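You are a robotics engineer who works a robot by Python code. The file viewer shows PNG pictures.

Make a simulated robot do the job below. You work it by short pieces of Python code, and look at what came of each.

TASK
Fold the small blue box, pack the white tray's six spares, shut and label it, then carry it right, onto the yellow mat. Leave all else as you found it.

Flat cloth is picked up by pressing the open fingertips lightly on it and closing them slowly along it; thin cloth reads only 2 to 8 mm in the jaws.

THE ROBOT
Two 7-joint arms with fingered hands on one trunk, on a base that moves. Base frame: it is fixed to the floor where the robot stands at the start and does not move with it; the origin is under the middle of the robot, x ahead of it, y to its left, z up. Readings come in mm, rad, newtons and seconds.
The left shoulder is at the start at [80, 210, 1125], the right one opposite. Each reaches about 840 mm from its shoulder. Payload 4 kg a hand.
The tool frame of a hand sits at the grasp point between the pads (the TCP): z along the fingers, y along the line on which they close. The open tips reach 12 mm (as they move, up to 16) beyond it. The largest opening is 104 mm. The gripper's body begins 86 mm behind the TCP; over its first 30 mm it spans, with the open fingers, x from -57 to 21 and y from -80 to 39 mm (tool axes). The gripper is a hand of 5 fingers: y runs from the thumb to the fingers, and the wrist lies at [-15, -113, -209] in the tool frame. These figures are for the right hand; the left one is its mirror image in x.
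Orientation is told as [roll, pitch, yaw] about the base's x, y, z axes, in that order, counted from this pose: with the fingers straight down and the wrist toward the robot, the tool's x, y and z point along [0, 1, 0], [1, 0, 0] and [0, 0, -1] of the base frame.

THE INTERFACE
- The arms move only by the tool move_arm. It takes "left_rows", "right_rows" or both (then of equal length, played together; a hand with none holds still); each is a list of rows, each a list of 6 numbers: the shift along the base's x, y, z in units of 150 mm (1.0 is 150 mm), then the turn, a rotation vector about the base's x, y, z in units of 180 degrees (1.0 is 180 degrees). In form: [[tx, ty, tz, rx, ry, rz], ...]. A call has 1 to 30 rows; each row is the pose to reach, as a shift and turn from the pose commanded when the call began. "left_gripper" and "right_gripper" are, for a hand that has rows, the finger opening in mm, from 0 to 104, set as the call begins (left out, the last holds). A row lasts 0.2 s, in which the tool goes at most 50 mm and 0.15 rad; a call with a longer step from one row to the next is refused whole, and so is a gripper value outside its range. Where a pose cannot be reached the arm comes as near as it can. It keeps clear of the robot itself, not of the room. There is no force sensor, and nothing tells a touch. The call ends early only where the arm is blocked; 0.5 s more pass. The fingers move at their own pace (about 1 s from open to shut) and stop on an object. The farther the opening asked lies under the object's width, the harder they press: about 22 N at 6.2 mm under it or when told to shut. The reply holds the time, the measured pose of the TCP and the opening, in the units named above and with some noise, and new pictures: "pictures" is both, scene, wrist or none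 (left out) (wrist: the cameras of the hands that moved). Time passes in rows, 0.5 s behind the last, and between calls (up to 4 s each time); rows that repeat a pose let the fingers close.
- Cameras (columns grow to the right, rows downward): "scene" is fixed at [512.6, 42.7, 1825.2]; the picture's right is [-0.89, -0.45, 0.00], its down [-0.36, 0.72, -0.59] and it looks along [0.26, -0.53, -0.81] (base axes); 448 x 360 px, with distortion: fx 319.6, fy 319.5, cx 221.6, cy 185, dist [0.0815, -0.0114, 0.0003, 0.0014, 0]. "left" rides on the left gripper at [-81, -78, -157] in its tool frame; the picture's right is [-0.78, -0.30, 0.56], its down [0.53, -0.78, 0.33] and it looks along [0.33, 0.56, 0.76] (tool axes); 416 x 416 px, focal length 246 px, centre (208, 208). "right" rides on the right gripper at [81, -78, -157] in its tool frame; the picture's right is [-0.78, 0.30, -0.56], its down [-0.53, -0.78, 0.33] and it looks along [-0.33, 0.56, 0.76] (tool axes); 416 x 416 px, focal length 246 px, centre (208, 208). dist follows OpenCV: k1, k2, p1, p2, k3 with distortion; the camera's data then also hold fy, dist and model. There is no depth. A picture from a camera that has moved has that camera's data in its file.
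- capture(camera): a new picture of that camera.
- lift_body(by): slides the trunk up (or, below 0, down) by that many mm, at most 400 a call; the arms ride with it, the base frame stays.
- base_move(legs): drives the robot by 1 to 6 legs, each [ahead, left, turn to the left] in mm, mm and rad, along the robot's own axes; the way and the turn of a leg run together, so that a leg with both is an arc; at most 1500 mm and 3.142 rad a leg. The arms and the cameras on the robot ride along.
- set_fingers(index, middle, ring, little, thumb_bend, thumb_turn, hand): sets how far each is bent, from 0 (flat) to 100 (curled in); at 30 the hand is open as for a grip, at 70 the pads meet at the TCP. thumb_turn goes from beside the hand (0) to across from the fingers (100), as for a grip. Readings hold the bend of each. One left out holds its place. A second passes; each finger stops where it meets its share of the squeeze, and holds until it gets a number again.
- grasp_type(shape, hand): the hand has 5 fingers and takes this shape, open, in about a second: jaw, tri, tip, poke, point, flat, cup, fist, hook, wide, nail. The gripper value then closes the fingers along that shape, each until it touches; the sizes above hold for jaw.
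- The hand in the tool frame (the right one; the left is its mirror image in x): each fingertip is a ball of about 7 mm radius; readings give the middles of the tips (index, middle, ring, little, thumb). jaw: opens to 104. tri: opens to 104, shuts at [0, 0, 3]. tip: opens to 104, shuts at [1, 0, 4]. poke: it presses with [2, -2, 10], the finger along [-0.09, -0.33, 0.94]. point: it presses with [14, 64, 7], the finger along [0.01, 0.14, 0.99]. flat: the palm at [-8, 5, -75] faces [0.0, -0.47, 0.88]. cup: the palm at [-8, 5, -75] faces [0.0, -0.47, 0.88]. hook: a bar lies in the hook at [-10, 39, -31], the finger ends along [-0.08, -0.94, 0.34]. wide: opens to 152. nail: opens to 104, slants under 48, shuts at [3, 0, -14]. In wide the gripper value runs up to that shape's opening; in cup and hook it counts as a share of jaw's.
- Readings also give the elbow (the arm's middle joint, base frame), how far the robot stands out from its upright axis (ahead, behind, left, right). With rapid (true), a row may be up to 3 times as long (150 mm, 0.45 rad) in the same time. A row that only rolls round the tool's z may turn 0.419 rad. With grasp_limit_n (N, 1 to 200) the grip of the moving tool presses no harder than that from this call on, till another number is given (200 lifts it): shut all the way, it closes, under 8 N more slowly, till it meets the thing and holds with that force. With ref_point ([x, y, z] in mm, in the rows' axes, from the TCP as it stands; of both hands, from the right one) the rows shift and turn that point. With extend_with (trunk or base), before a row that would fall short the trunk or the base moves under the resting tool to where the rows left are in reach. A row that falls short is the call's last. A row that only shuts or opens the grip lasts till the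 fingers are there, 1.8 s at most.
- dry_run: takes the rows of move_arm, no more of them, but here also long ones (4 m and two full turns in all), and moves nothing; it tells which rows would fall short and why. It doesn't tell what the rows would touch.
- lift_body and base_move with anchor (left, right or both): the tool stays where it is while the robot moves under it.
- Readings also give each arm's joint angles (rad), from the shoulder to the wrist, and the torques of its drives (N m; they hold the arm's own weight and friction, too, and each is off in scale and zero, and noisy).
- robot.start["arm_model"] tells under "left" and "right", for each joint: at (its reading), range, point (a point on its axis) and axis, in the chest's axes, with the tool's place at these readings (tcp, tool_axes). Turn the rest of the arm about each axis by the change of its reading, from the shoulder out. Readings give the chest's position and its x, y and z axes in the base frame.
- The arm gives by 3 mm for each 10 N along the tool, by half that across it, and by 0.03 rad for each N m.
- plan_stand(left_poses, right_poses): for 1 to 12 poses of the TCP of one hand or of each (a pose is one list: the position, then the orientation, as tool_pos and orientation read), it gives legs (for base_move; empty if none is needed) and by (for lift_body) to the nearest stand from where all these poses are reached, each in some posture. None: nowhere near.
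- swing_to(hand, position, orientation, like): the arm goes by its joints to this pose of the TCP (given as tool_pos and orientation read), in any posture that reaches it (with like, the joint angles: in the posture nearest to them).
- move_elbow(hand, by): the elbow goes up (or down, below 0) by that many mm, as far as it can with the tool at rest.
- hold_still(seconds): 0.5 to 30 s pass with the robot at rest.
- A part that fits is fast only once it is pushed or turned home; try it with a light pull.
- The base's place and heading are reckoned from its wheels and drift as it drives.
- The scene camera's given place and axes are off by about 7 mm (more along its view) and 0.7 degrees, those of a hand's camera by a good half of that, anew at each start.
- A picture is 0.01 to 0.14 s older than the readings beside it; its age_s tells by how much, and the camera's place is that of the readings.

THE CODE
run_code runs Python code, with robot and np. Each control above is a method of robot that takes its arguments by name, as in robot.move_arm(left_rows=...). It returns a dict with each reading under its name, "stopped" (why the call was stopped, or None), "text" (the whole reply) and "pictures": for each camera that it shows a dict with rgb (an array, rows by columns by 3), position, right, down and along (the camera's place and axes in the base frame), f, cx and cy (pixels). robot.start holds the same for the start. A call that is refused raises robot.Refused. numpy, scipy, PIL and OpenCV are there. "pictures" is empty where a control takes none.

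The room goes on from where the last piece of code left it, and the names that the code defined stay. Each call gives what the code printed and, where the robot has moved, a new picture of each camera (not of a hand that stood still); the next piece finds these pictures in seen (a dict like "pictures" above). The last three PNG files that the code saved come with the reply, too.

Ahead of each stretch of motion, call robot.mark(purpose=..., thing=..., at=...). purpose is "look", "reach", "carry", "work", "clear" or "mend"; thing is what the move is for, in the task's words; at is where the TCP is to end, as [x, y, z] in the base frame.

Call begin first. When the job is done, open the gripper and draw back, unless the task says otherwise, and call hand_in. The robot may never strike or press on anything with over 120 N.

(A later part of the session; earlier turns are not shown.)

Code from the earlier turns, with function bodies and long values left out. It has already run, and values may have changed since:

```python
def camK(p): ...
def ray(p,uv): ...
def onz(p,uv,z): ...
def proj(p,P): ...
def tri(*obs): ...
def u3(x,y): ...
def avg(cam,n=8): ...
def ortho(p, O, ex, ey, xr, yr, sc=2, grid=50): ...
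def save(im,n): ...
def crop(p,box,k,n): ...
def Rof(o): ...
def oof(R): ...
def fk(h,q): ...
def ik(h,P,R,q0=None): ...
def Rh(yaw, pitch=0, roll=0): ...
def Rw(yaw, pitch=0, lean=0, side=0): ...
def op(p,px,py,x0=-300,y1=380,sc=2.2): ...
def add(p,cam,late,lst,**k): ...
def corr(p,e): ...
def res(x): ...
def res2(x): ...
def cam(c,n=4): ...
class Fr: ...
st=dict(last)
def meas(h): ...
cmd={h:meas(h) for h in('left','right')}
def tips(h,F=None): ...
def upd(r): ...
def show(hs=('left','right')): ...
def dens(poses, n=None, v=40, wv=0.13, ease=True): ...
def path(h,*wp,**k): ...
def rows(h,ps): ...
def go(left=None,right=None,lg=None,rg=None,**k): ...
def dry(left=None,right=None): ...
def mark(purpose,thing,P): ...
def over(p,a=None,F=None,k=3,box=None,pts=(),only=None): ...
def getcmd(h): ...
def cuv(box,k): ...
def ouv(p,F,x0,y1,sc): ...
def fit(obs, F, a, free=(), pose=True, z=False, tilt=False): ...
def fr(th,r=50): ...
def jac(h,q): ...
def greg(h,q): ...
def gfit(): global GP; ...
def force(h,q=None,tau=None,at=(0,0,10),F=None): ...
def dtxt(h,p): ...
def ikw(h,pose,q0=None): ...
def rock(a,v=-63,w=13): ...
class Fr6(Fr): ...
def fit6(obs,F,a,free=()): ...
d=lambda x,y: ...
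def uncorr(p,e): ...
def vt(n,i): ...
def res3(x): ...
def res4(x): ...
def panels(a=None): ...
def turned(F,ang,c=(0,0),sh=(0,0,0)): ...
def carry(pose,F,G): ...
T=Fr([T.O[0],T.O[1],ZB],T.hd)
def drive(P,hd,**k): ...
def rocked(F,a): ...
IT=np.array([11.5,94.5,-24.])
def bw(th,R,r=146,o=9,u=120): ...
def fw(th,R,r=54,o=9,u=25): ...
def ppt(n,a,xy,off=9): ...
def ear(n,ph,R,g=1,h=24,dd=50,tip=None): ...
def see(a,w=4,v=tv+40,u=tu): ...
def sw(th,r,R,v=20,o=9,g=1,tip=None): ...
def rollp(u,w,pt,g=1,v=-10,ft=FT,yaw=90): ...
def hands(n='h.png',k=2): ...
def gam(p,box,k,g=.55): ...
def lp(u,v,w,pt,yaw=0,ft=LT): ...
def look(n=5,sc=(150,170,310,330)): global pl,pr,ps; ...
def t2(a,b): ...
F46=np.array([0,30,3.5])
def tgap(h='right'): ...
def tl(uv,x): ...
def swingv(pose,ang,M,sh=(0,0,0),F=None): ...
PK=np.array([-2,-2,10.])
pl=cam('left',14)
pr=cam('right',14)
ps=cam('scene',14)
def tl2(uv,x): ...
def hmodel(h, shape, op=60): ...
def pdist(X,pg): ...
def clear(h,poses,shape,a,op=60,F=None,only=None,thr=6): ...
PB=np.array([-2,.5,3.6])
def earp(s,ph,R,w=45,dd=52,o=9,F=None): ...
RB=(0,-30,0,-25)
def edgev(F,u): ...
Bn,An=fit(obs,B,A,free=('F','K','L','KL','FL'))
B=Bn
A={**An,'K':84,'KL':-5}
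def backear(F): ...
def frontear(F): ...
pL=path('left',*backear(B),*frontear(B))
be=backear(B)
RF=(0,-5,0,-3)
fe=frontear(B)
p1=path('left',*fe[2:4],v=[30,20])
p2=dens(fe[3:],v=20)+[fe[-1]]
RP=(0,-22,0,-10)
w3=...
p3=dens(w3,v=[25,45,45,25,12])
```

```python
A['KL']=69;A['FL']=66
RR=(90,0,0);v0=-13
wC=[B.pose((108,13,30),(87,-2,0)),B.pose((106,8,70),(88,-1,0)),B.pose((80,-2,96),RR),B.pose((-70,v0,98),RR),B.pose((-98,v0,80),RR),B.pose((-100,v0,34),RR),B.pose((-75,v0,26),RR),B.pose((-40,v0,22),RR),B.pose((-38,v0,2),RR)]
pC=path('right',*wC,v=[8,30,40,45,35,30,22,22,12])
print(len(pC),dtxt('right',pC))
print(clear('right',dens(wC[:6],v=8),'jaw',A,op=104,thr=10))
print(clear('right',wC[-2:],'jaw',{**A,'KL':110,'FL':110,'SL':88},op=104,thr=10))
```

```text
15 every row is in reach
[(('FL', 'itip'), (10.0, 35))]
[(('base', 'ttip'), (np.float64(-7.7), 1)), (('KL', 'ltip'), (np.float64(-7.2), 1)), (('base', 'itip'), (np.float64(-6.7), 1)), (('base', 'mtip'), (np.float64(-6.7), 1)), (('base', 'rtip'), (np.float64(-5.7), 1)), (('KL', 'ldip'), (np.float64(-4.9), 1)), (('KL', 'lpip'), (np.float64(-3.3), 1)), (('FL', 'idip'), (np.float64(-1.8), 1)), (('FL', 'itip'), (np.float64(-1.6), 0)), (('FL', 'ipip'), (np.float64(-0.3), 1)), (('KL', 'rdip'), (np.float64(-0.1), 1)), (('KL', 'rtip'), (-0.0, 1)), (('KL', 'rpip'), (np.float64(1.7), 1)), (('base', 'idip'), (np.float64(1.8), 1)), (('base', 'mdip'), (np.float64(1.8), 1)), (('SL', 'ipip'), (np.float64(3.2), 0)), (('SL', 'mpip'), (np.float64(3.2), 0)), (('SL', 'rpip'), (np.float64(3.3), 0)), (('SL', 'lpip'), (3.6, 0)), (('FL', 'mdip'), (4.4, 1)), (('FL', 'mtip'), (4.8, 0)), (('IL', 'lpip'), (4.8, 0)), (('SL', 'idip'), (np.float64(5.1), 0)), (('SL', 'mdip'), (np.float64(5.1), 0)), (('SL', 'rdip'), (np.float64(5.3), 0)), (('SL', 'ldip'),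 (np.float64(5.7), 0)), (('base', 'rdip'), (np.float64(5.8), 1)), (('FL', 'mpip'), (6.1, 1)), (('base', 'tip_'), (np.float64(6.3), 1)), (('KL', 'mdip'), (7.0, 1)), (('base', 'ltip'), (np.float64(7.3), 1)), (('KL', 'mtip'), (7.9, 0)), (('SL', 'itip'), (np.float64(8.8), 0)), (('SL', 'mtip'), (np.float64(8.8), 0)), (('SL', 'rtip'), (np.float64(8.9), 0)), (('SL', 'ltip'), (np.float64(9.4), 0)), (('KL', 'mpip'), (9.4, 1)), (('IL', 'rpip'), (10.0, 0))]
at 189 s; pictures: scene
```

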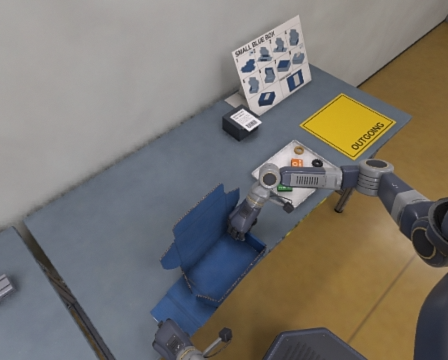

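```python
p1=path('right',wC[0],n=2)+[wC[0]]+dens(wC[:6],v=[30,40,45,35,30])
p2=dens(wC[5:],v=[22,22,12])
mark('reach','left ears of the box',p1[-1][0]);go(right=p1,rg=104)
mark('work','left ears of the box',p2[-1][0]);go(right=p2)
show();print(force('left'),force('right'))
look(4);A.update(FL=112,KL=117)
save(np.hstack([over(pl,A,k=2),over(pr,A,k=2)]),'h.png')
save(over(ps,A,k=5,box=(140,170,310,360)),'s.png')
```

```text
t 194.1 stopped None
left tcp [-242.3  -16.3    9.2] err [-0.6 -2.5  6.7] rot [ 0.5 -0.3  0.9] gap 0.1 bend [70.0, 93.0, 95.0, 96.0, 100.0, 100.0]
  tips [[-239.8, -14.5, 7.2], [-257.0, -38.1, 49.5], [-274.8, -44.0, 52.6], [-288.0, -47.5, 56.1], [-241.7, -34.4, 46.4]]
  q [-0.96, -0.218, 1.126, 1.831, 0.543, -0.738, -0.204] tau [-0.05, -1.9, -0.46, 1.68, -0.33, -0.39, -0.12]
right tcp [-38.7 -12.6  10.9] err [-0.7  0.4  8.9] rot [ 1.4 -0.3 -0. ] gap 100.2 bend [33.0, 30.0, 31.0, 28.0, 30.0, 97.0]
  tips [[-95.8, -18.8, 9.5], [-98.1, -2.8, 9.5], [-97.5, 15.0, 12.2], [-97.2, 31.6, 32.3], [21.5, -12.9, 7.3]]
  q [0.365, 1.107, -1.541, 1.243, 1.583, -0.932, -0.791] tau [0.11, 7.96, -2.36, -0.96, -1.45, -0.85, 0.02]
[-0.1 -1.5 -8.6] [  1.7   0.9 -18.4]
at 194 s; pictures: scene, right, h.png, s.png
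```

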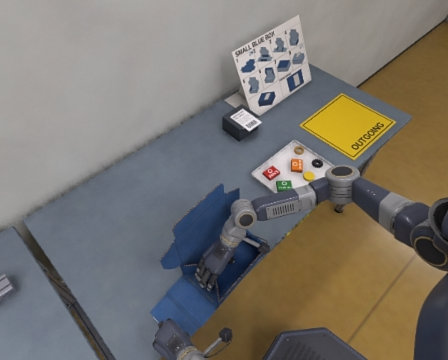

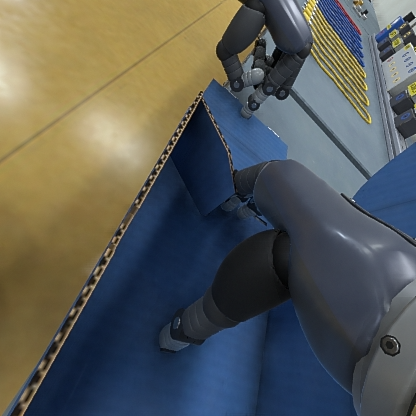

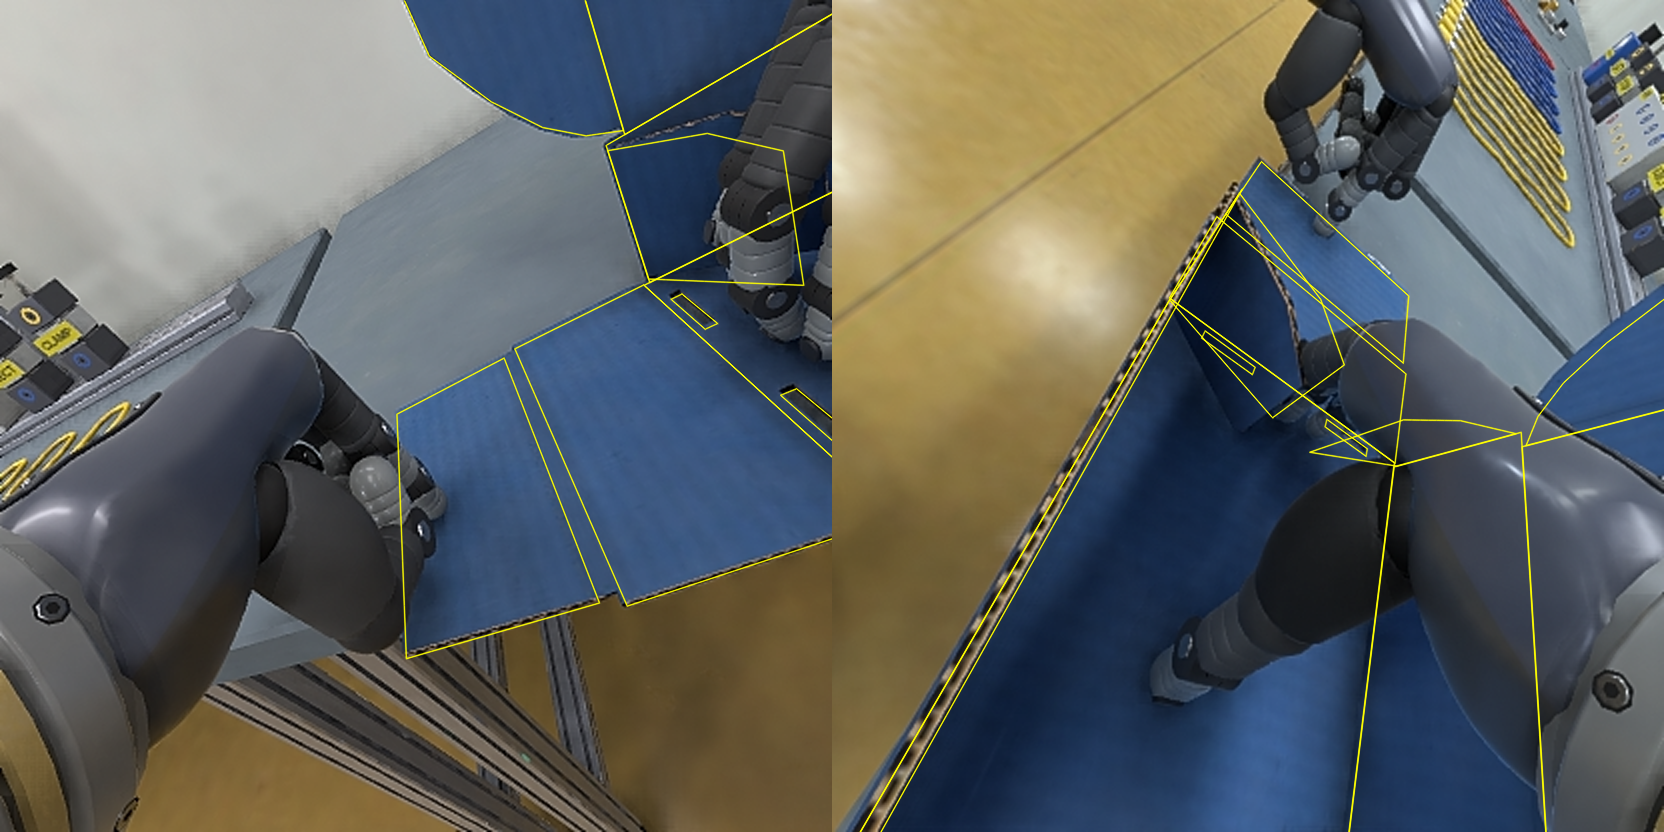

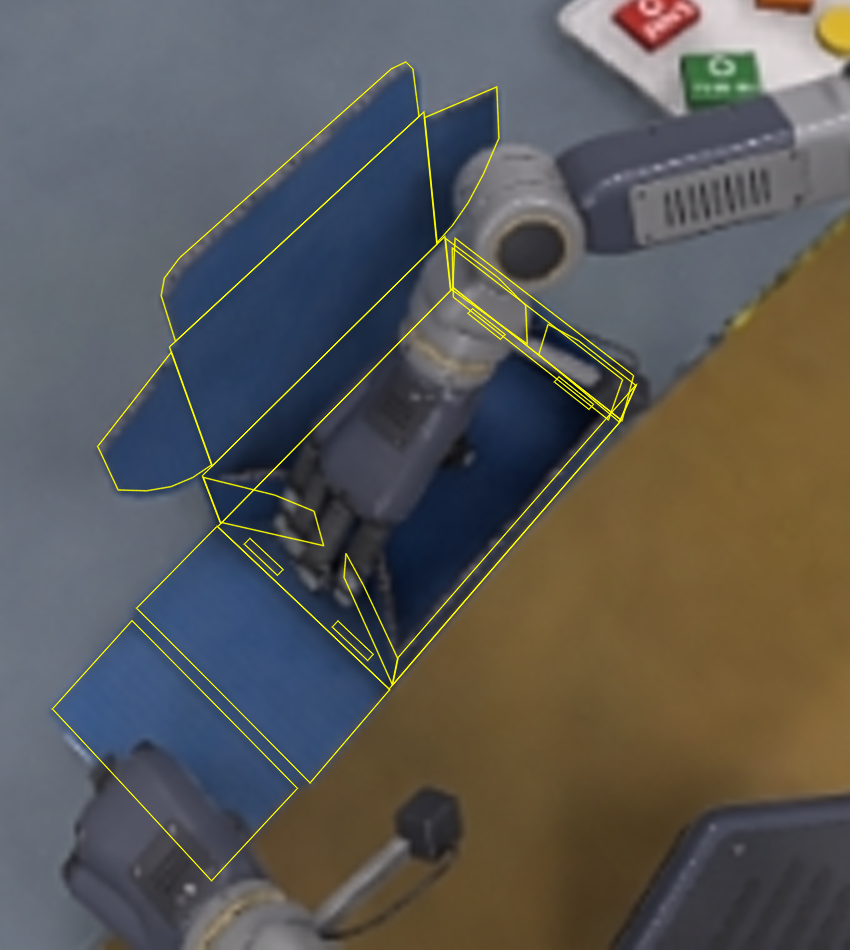

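```python
im=gam(pl,(100,280,330,360),5,.6);save(im,'a.png')
k_=cuv((100,280,330,360),5)
A.update(FL=130,KL=132)
ITL=IT*[-1,1,1]
def liftw(R,R2,tip):
    return [B.pose((-200,-110,-10),R,tip),B.pose((-172,-69,-17),R,tip),B.pose((-172,-67,-3),R,tip),sw(20,56,R,v=-60,g=-1,tip=tip),sw(45,55,R2,v=-52,g=-1,tip=tip),sw(70,54,R2,v=-50,g=-1,tip=tip),sw(88,54,R2,v=-50,g=-1,tip=tip)]
for yaw in(-20,-35,-50):
  for pt in(-22,-32):
    w=liftw((yaw,pt,0),(yaw,pt,0),ITL)
    p=path('left',B.pose((-238,-25,30),RP,PK),B.pose((-240,-100,45),(yaw/2,-25,0),PK),*w)
    print(yaw,pt,len(p),dtxt('left',p))
```

```text
-20 -22 11 every row is in reach
-20 -32 12 every row is in reach
-35 -22 12 every row is in reach
-35 -32 12 every row is in reach
-50 -22 13 every row is in reach
-50 -32 13 every row is in reach
at 194 s; pictures: scene, a.png
```

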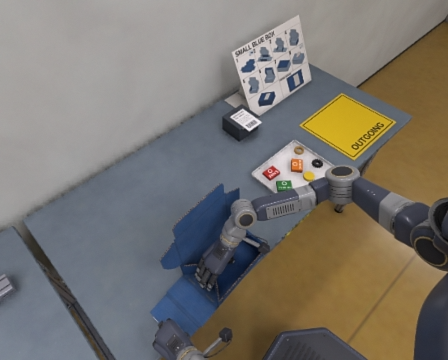

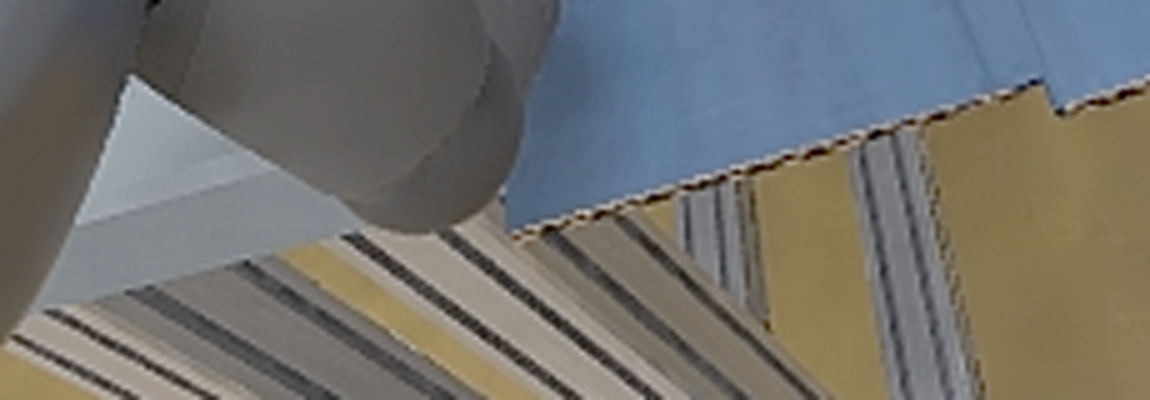

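```python
for uv in [(80,227),(272,171)]: X=onz(pl,k_(*uv),819);print(B.loc(X).round(1),T.loc(X).round(1))
for uv in [(1060,116),(515,240)]: print(B.loc(onz(pl,k_(*uv),820)).round(1))
R1=(-30,-28,0)
w=liftw(R1,R1,ITL)
for th,p in zip((0,0,0,20,45,70,88),w):
    print(th,clear('left',[p],'pointer',{**A,'SL':th},thr=8),[ (n,T.loc(p[0]+p[1]@x).round(0).tolist()) for n,x,r in hmodel('left','pointer') if n in('itip','mpip','lpip','cam')])
```

```text
[-343.4  -38.3   -2.3] [-316.6 -103.1   -2.3]
[-302.3  -41.6   -2.3] [-275.4 -103.2   -2.3]
[-185.   -73.9   -1.3]
[-257.5  -66.7   -1.3]
0 [] [('cam', [-198.0, -397.0, 31.0]), ('mpip', [-213.0, -208.0, -35.0]), ('lpip', [-248.0, -207.0, -25.0]), ('itip', [-168.0, -163.0, -8.0])]
0 [(('SL', 'itip'), (np.float64(7.2), 0)), (('SL', 'idip'), (7.4, 0))] [('cam', [-174.0, -354.0, 24.0]), ('mpip', [-189.0, -165.0, -42.0]), ('lpip', [-224.0, -164.0, -32.0]), ('itip', [-143.0, -120.0, -15.0])]
0 [(('SL', 'itip'), (np.float64(-6.8), 0)), (('SL', 'idip'), (-3.9, 0)), (('IL', 'idip'), (4.9, 0))] [('cam', [-174.0, -352.0, 38.0]), ('mpip', [-189.0, -163.0, -28.0]), ('lpip', [-224.0, -162.0, -18.0]), ('itip', [-143.0, -118.0, -1.0])]
20 [(('SL', 'itip'), (np.float64(-0.8), 0)), (('SL', 'idip'), (np.float64(0.6), 0)), (('IL', 'idip'), (6.0, 0))] [('cam', [-173.0, -345.0, 51.0]), ('mpip', [-188.0, -156.0, -14.0]), ('lpip', [-223.0, -155.0, -5.0]), ('itip', [-143.0, -111.0, 12.0])]
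45 [(('SL', 'itip'), (np.float64(-0.6), 0)), (('SL', 'idip'), (np.float64(4.0), 0))] [('cam', [-164.0, -336.0, 73.0]), ('mpip', [-178.0, -147.0, 8.0]), ('lpip', [-213.0, -146.0, 17.0]), ('itip', [-133.0, -102.0, 34.0])]
70 [(('SL', 'itip'), (np.float64(-0.2), 0)), (('SL', 'idip'), (np.float64(6.6), 0))] [('cam', [-145.0, -333.0, 88.0]), ('mpip', [-160.0, -144.0, 23.0]), ('lpip', [-195.0, -143.0, 32.0]), ('itip', [-115.0, -98.0, 49.0])]
88 [(('SL', 'itip'), (np.float64(0.3), 0)), (('SL', 'idip'), (np.float64(7.8), 0))] [('cam', [-129.0, -332.0, 94.0]), ('mpip', [-144.0, -143.0, 29.0]), ('lpip', [-179.0, -141.0, 38.0]), ('itip', [-99.0, -97.0, 55.0])]
at 194 s; pictures: none, as the robot has not moved
```

```python
w0=B.pose((-190,-96,-16),R1,ITL)
p=path('left',B.pose((-238,-18,22),RP,PK),B.pose((-236,-95,22),(-14,-25,0,-5),PK),w0,v=[30,45,45])
print(len(p),dtxt('left',p),[T.loc(q[0]+q[1]@PK).round(0).tolist() for q in p])
mark('reach','left side wall of the box',w0[0]);go(left=p)
upd(robot.set_fingers(index=0,hand='left'))
show(['left']);print(st['left_fingertips'])
look(4)
save(np.hstack([over(pl,A,k=2),over(pr,A,k=2)]),'h.png')
```

```text
8 every row is in reach [[-213.0, -72.0, 19.0], [-212.0, -85.0, 22.0], [-209.0, -118.0, 22.0], [-206.0, -148.0, 22.0], [-203.0, -167.0, 14.0], [-201.0, -184.0, -10.0], [-199.0, -198.0, -47.0], [-198.0, -207.0, -91.0]]
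t 198.4 stopped None
left tcp [-237.3 -153.2  -79.8] err [-1.3 -0.4  1.8] rot [ 0.6 -0.4  0.8] gap 41.3 bend [53.0, 93.0, 95.0, 96.0, 100.0, 100.0]
  tips [[-219.3, -133.8, -74.4], [-256.5, -171.7, -39.8], [-274.5, -168.7, -34.1], [-287.2, -166.0, -28.8], [-241.9, -175.3, -45.2]]
  q [-0.74, -0.705, 0.773, 1.644, 1.911, -0.63, -1.703] tau [0.02, -3.69, 1.75, 5.26, 0.84, -0.16, -0.02]
[[-6.2, 25.3, 7.2], [8.2, -4.0, -47.2], [25.4, -6.9, -54.9], [37.9, -7.9, -61.3], [-6.4, -2.9, -40.7]]
at 200 s; pictures: scene, right, left, s.png, h.png
```

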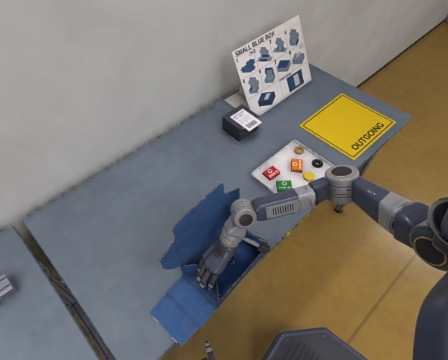

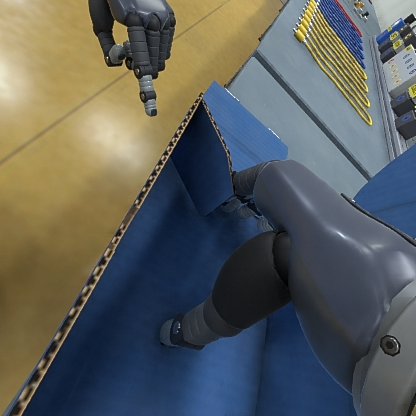

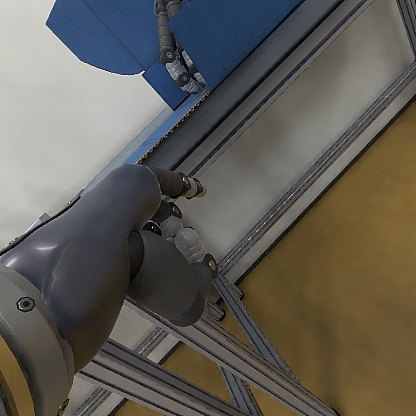

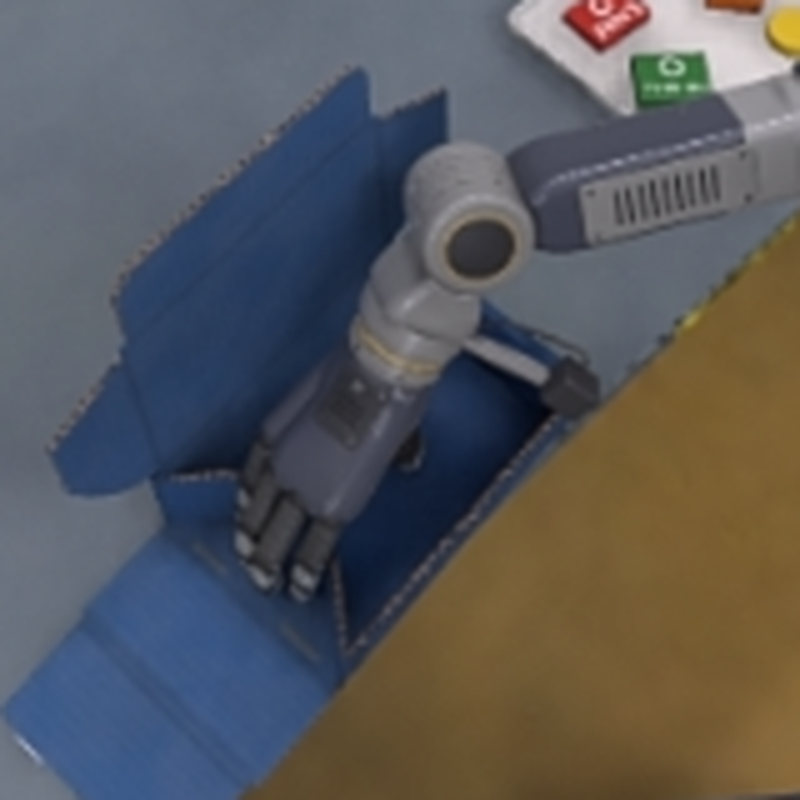

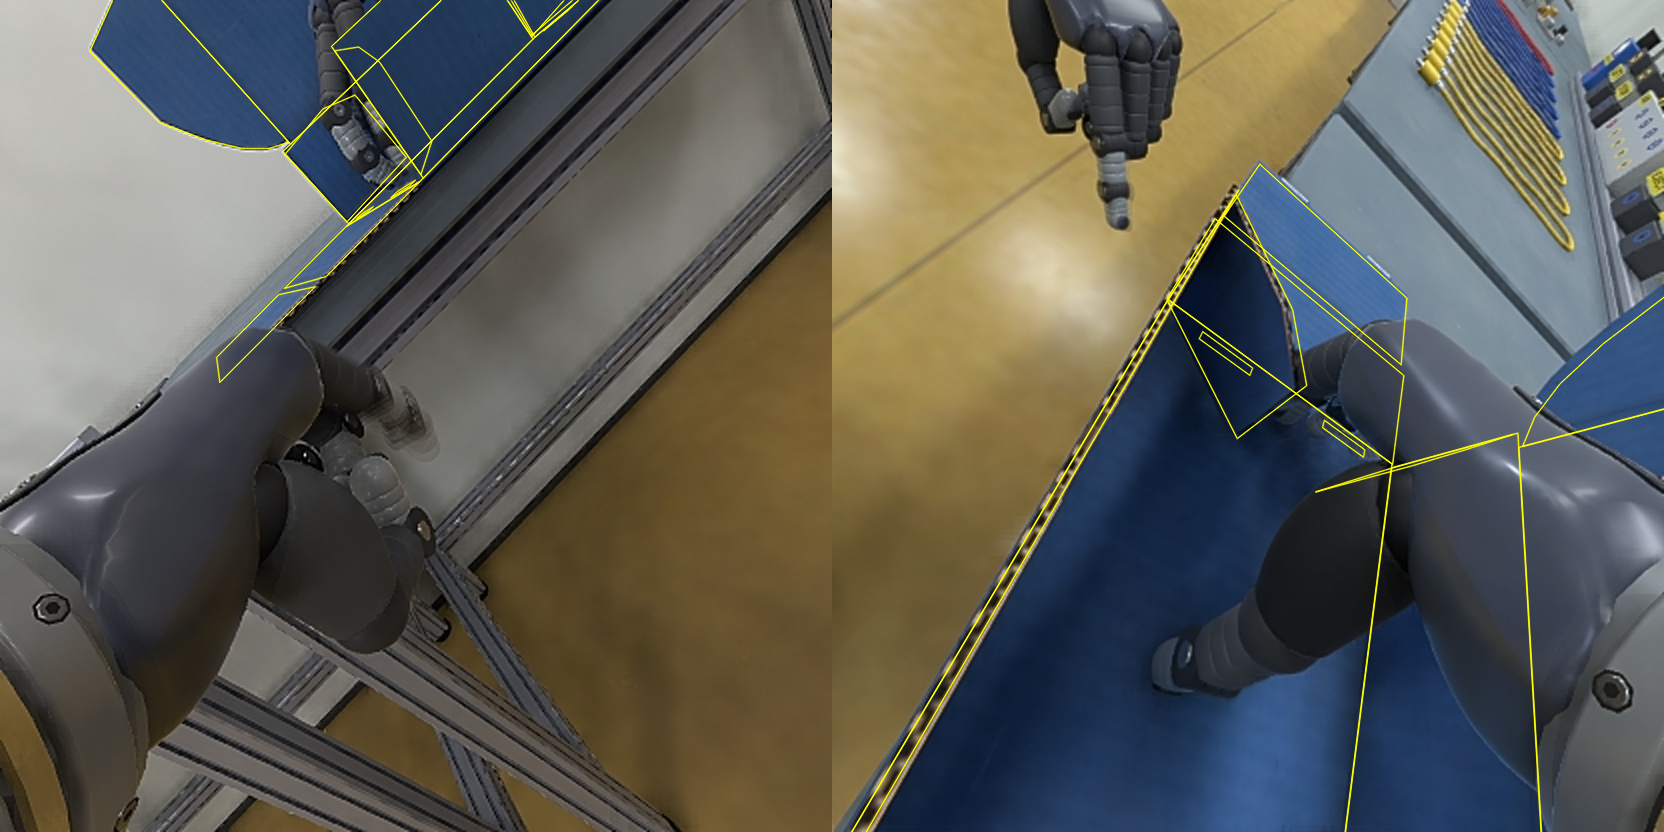

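```python
r=robot.capture(camera='left');upd(r);print(r['time_s'],r['left_bend'],r['left_fingertips']);print(tips('left').round(1))
```

```text
Traceback (most recent call last):
  File "code149", line 2, in <module>
    r=robot.capture(camera='left');upd(r);print(r['time_s'],r['left_bend'],r['left_fingertips']);print(tips('left').round(1))
                                                ~^^^^^^^^^^
KeyError: 'time_s'
at 202 s; pictures: none, as the robot has not moved
```

```python
print(r.keys(),r['text'][:300])
look(3)
X=B.loc(meas('left')[0]+meas('left')[1]@ITL);print(X)
save(np.hstack([over(pl,A,k=2,pts=[X]),over(pr,A,k=2,pts=[X])]),'h.png')
```

```text
dict_keys(['stopped', 'text', 'taken', 'pictures']) taken
[-191.19  -96.03  -14.65]
at 205 s; pictures: s.png, h.png
```

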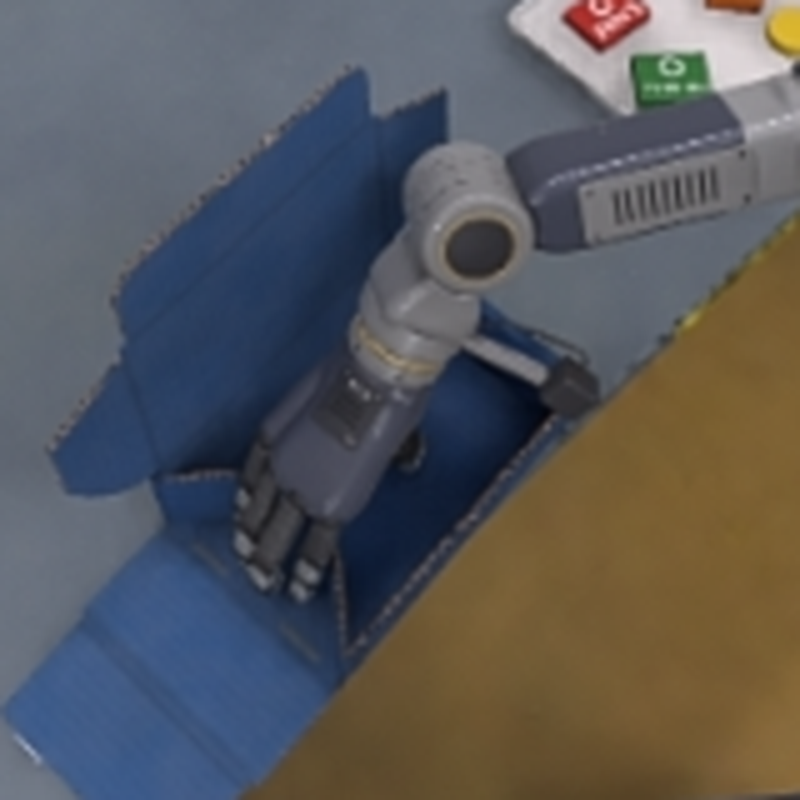

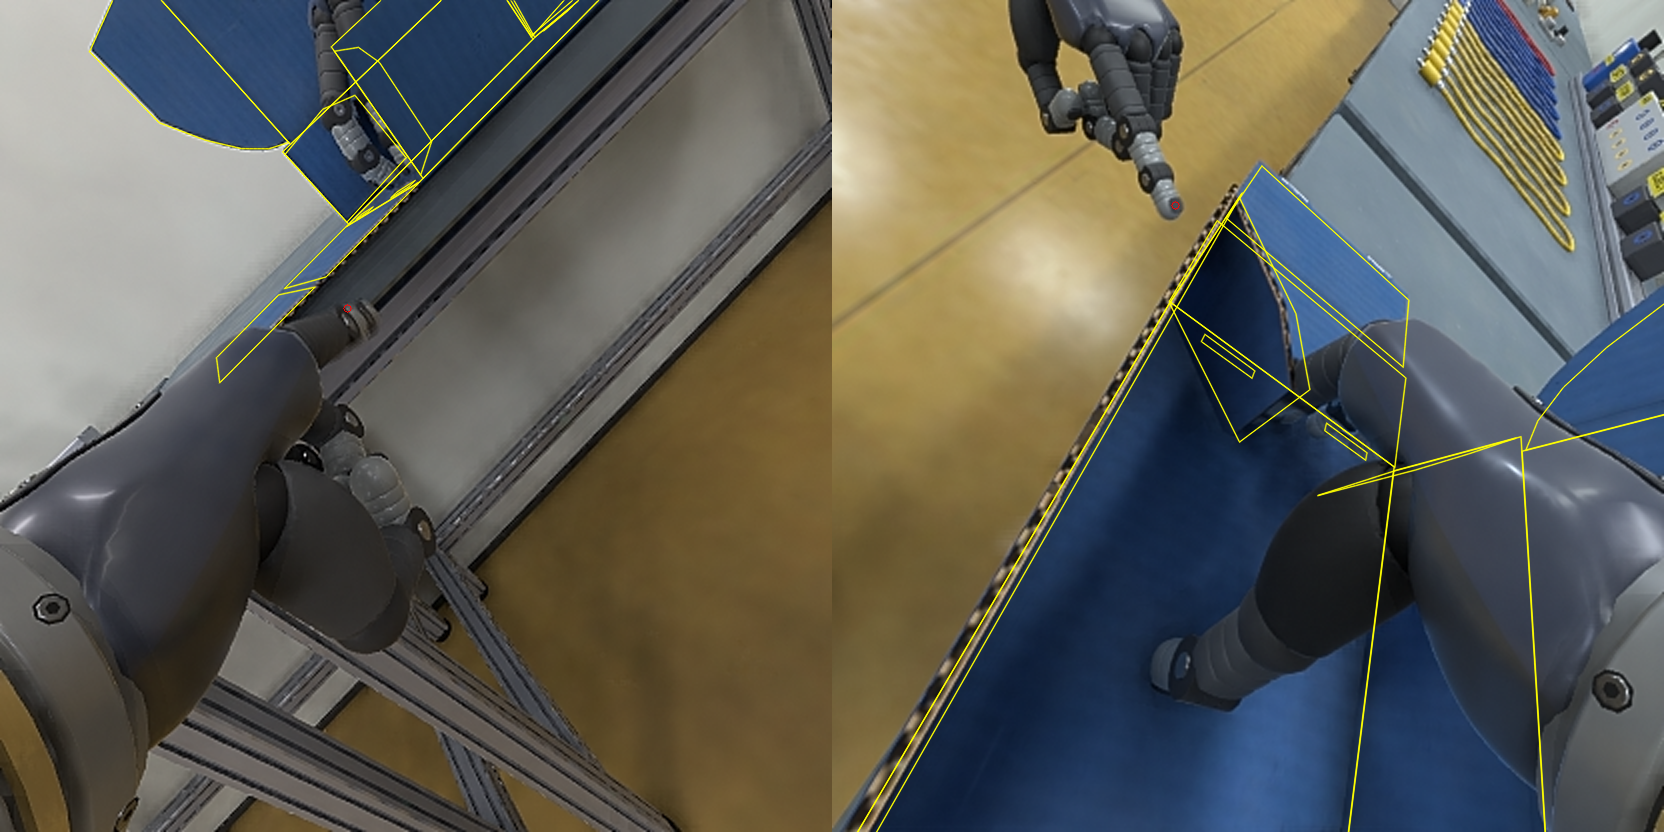

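```python
w=[B.pose((-173,-68,-18),R1,ITL),B.pose((-172,-66,-3),R1,ITL),sw(20,56,R1,v=-60,g=-1,tip=ITL),sw(45,55,R1,v=-52,g=-1,tip=ITL),sw(70,54,R1,v=-50,g=-1,tip=ITL),sw(86,54,R1,v=-50,g=-1,tip=ITL)]
p1=path('left',w[0],v=18);p2=dens(w,v=[12,15,18,18,12])
print(len(p1),len(p2),dtxt('left',p1+p2))
mark('work','left side wall of the box',p2[-1][0]);go(left=p1+p2)
show();print(force('left',at=ITL),force('right'))
look(4);A['SL']=86
save(np.hstack([over(pl,A,k=2),over(pr,A,k=2)]),'h.png')
save(over(ps,A,k=5,box=(140,170,310,360)),'s.png')
```

```text
2 7 every row is in reach
t 209.8 stopped None
left tcp [-176.6 -106.8  -13.1] err [-2.5 -0.1 -0.8] rot [ 0.6 -0.2  0.7] gap 90.8 bend [0.0, 93.0, 95.0, 96.0, 100.0, 100.0]
  tips [[-132.0, -44.6, 62.6], [-195.9, -125.2, 26.9], [-213.8, -122.2, 32.5], [-226.6, -119.5, 37.9], [-181.2, -128.9, 21.5]]
  q [-1.045, -0.764, 0.796, 1.897, 1.407, -0.344, -0.981] tau [-0.68, -3.48, 1.78, 6.41, 0.67, 0.86, -0.05]
right tcp [-38.6  -9.9  10.8] err [-0.6  3.1  8.8] rot [ 1.4 -0.3  0.1] gap 91.5 bend [36.0, 29.0, 31.0, 40.0, 38.0, 97.0]
  tips [[-87.8, -15.3, 6.7], [-99.2, 1.5, 9.7], [-97.5, 17.6, 12.1], [-87.0, 31.0, 28.0], [18.8, -11.7, 9.1]]
  q [0.365, 1.11, -1.538, 1.241, 1.587, -0.935, -0.794] tau [-0.64, 6.76, -3.15, -1.19, -1.41, -0.88, 0.03]
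[2.5 0.9 1.7] [  0.1   0.5 -21.4]
at 212 s; pictures: scene, left, h.png, s.png
```

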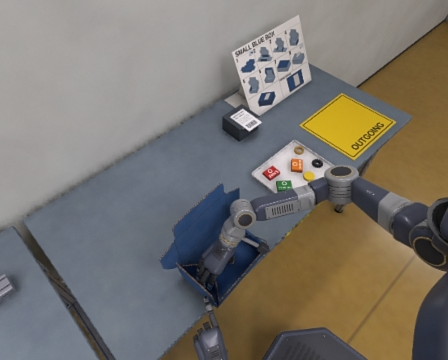

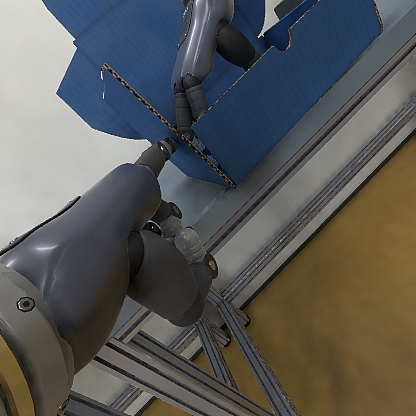

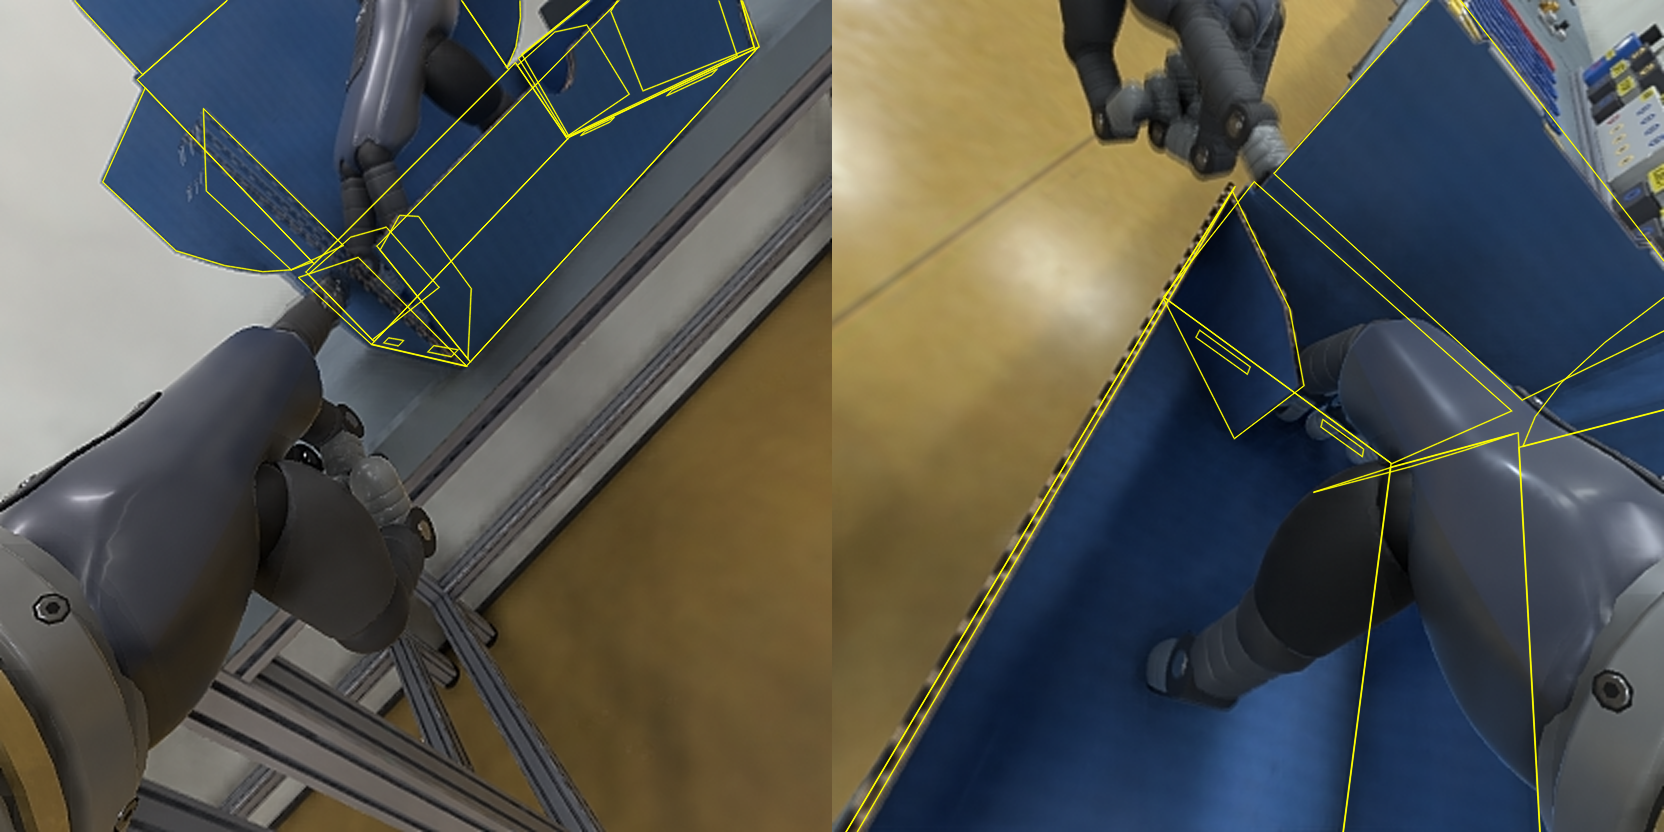

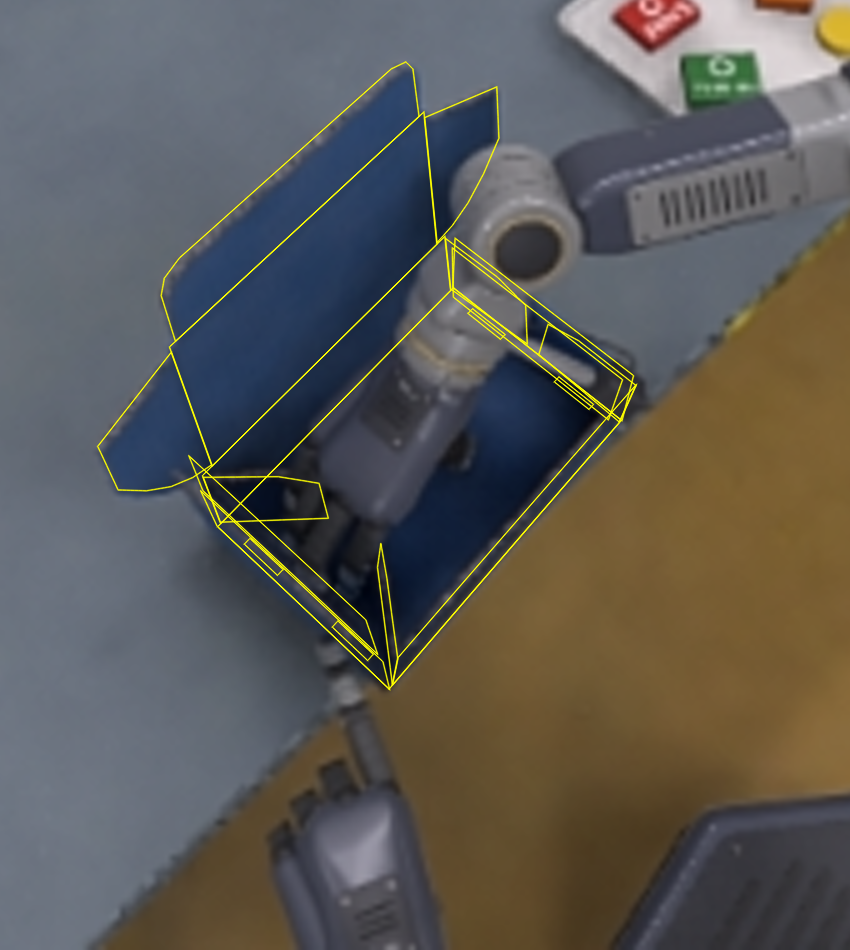

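```python
look(4);A['SL']=82
save(np.hstack([over(pl,A,k=2),over(pr,A,k=2)]),'h.png');print(st['left_fingertips'],st['right_fingertips'])
```

```text
[[-7.6, 102.6, -31.7], [8.2, -4.0, -47.2], [25.4, -6.9, -54.9], [37.9, -7.9, -61.3], [-6.4, -2.9, -40.7]] [[5.3, 49.1, 5.3], [-11.5, 60.5, 2.6], [-27.6, 58.9, 0.2], [-40.9, 48.7, -16.0], [1.9, -57.4, 0.3]]
at 215 s; pictures: s.png, h.png
```

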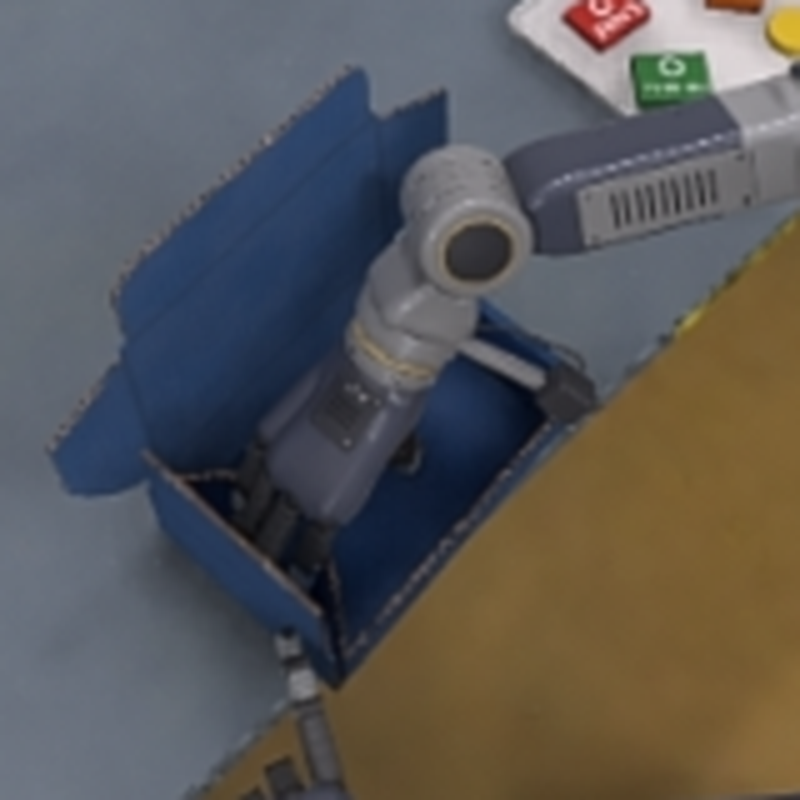

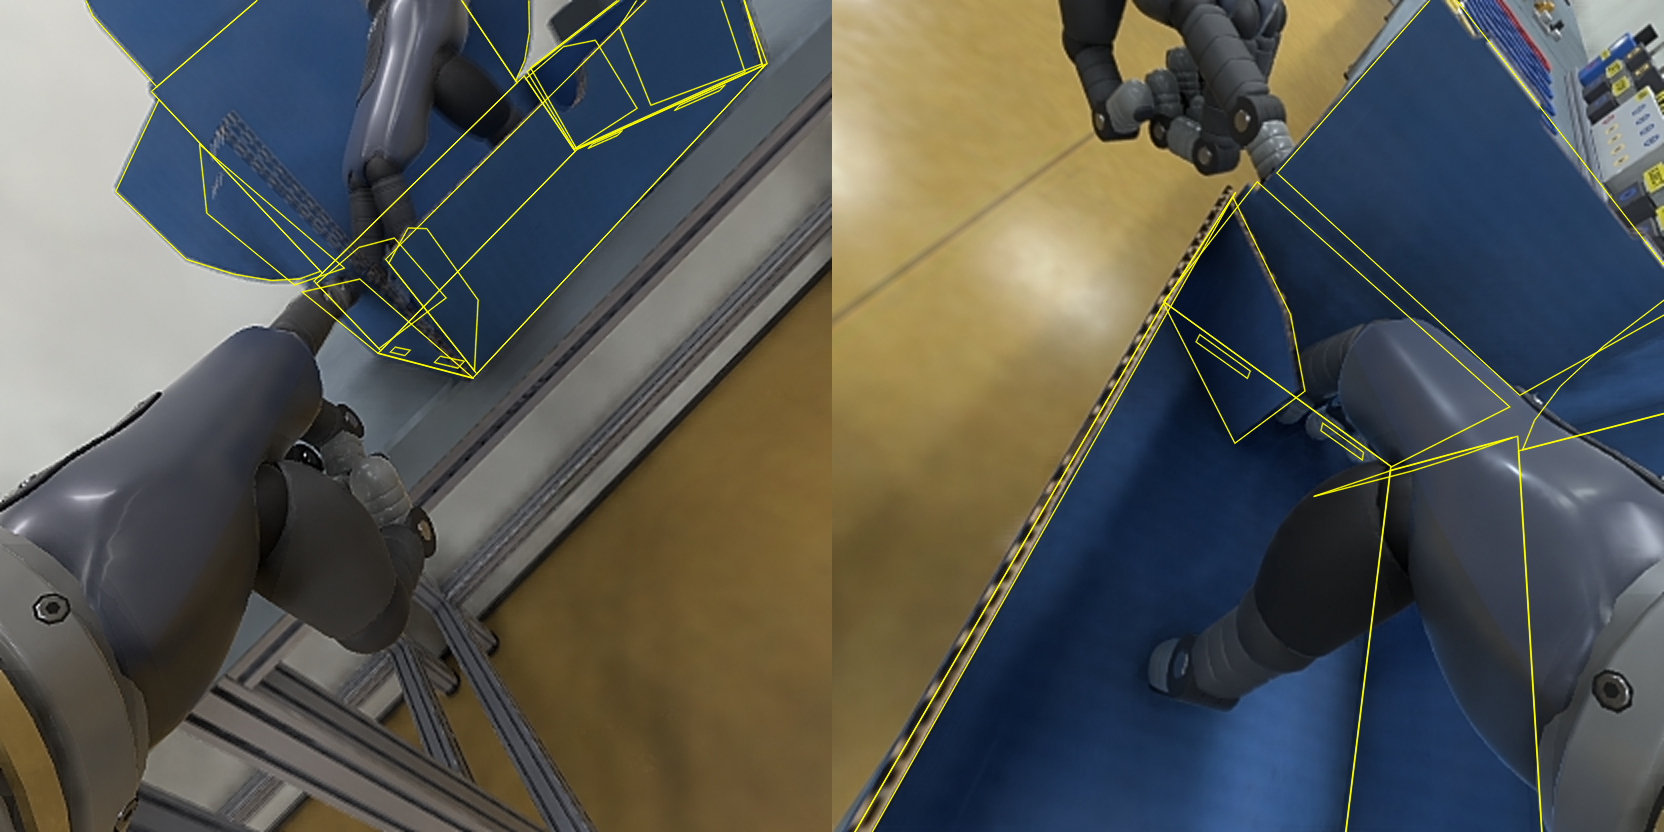

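```python
IL2=np.array([-7.6,102.6,-31.7])
V0=-10
roll1=[rollp(u,w,pt,g=-1,v=V0) for u,w,pt in[(256,74,-30),(206,87,-35),(162,110,-42),(122,117,-48),(98,113,-52),(78,104,-47),(75,82,-33)]]
roll2=[rollp(u,w,pt,g=-1,v=V0,ft=F46) for u,w,pt in[(75,79,-31),(69,64,-20),(68,50,-13),(90,30,-5),(107,22,4)]]
wout=[sw(62,58,R1,v=-52,g=-1,tip=IL2),sw(38,58,R1,v=-62,g=-1,tip=IL2),sw(26,60,R1,v=-92,g=-1,tip=IL2),B.pose((-230,-115,95),(-50,-28,0),IL2),rollp(290,76,-30,g=-1,v=-30,yaw=85)]
pLo=path('left',*wout,v=[25,25,30,45,45])
print(len(pLo),dtxt('left',pLo));print(dtxt('left',pLo+dens([wout[-1]]+roll1+roll2)))
for q in pLo: print(B.loc(q[0]+q[1]@IL2).round(0),B.loc(q[0]).round(0),clear('left',[q],'pointer',{**A,'SL':28},thr=8)[:3])
```

```text
12 every row is in reach
every row is in reach
[-147.  -51.   51.] [-191. -112.  -26.] []
[-161.  -58.   35.] [-206. -119.  -41.] [(('SL', 'idip'), (-7.5, 0)), (('SL', 'itip'), (np.float64(-6.1), 0))]
[-169.  -76.   22.] [-214. -138.  -54.] [(('SL', 'itip'), (5.7, 0))]
[-177.  -95.   20.] [-224. -155.  -56.] []
[-201. -106.   46.] [-254. -160.  -30.] []
[-224. -113.   80.] [-284. -161.    3.] []
[-229. -114.   99.] [-294. -155.   23.] []
[-230. -109.  112.] [-297. -141.   35.] []
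[-232.  -97.  123.] [-303. -122.   45.] []
[-236.  -80.  132.] [-309.  -96.   54.] []
[-242.  -59.  138.] [-316.  -67.   59.] []
[-250.  -34.  140.] [-323.  -33.   61.] []
at 217 s; pictures: scene
```

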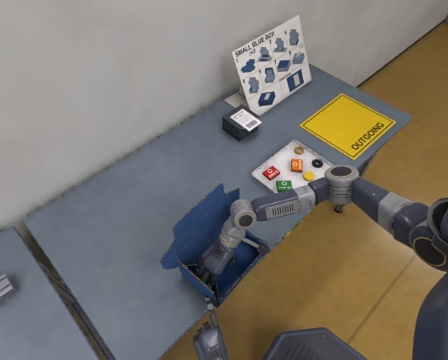

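```python
TH=np.array([1,-58.5,1.])
wR=[B.pose((14,-12,3.5),(90,-4,0),TH),B.pose((-8,-12,4),(90,-10,0),TH),B.pose((-22,-12,5),(90,-16,0),TH),B.pose((-27,-12,62),(90,-14,0),TH)]
pR1=[cmd['right']]*3+path('right',*wR,v=[10,20,20,30])
wR2=[wR[-1],B.pose((-20,-5,102),(90,-5,0)),B.pose((36,0,62),(90,0,0)),B.pose((40,0,16),(90,0,0)),B.pose((40,0,-5),(90,0,0))]
pR2=dens(wR2,v=[40,35,25,12])
print(len(pR1),len(pR2),dtxt('right',pR1+pR2))
print(clear('right',dens(wR2[:3],v=8),'jaw',{**A,'SL':30,'KL':80,'FL':80},op=104,thr=8),clear('right',dens(wR2[2:4],v=8),'jaw',{**A,'SL':30,'KL':80,'FL':80},op=45,thr=8))
n=len(pR1)
mark('clear','left side wall and ears of the box',pLo[-1][0])
go(left=pLo[:n],right=pR1)
mark('reach','floor of the box, to hold it',pR2[-1][0])
go(left=pLo[n:] or None,right=pR2,rg=40)
upd(robot.grasp_type(shape='jaw',hand='left'))
show();print(force('right'))
look(4);A.update(SL=30,KL=80,FL=80)
save(np.hstack([over(pl,A,k=2),over(pr,A,k=2)]),'h.png')
save(over(ps,A,k=5,box=(140,170,310,360)),'s.png')
```

```text
8 8 every row is in reach
[(('IR', 'ttip'), (np.float64(4.7), 17))] [(('base', 'itip'), (np.float64(4.3), 5)), (('base', 'mtip'), (np.float64(4.3), 5)), (('base', 'ttip'), (np.float64(4.3), 5))]
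t 224.5 stopped None
left tcp [-315.7  -67.5   58.8] err [  7.3 -34.6  -2.7] rot [ 0.8 -0.8  7.3] gap 96.1 bend [28.0, 33.0, 35.0, 39.0, 33.0, 97.0]
  tips [[-260.4, -61.4, 87.0], [-267.9, -47.2, 82.0], [-277.1, -29.1, 82.7], [-290.0, -17.2, 97.0], [-361.8, -77.7, 29.1]]
  q [-1.852, -1.159, 1.503, 1.033, 2.4, -1.497, -1.84] tau [0.3, -12.16, 3.82, 2.54, 1.45, -0.41, -0.05]
right tcp [34.8 -2.1 61.8] err [-5.2 -2.1 66.8] rot [0.1 0.4 0.1] gap 39.8 bend [54.0, 55.0, 54.0, 55.0, 55.0, 100.0]
  tips [[8.4, -7.8, 57.7], [7.5, 9.3, 58.7], [6.5, 25.7, 62.0], [5.5, 39.8, 73.2], [64.0, -1.4, 58.2]]
  q [0.572, 1.211, -1.52, 1.381, 1.672, -1.082, -0.829] tau [-0.01, 12.96, 6.67, 0.86, 0.85, 0.62, 0.11]
[2.1 0.5 5.7]
at 225 s; pictures: scene, right, left, h.png, s.png
```

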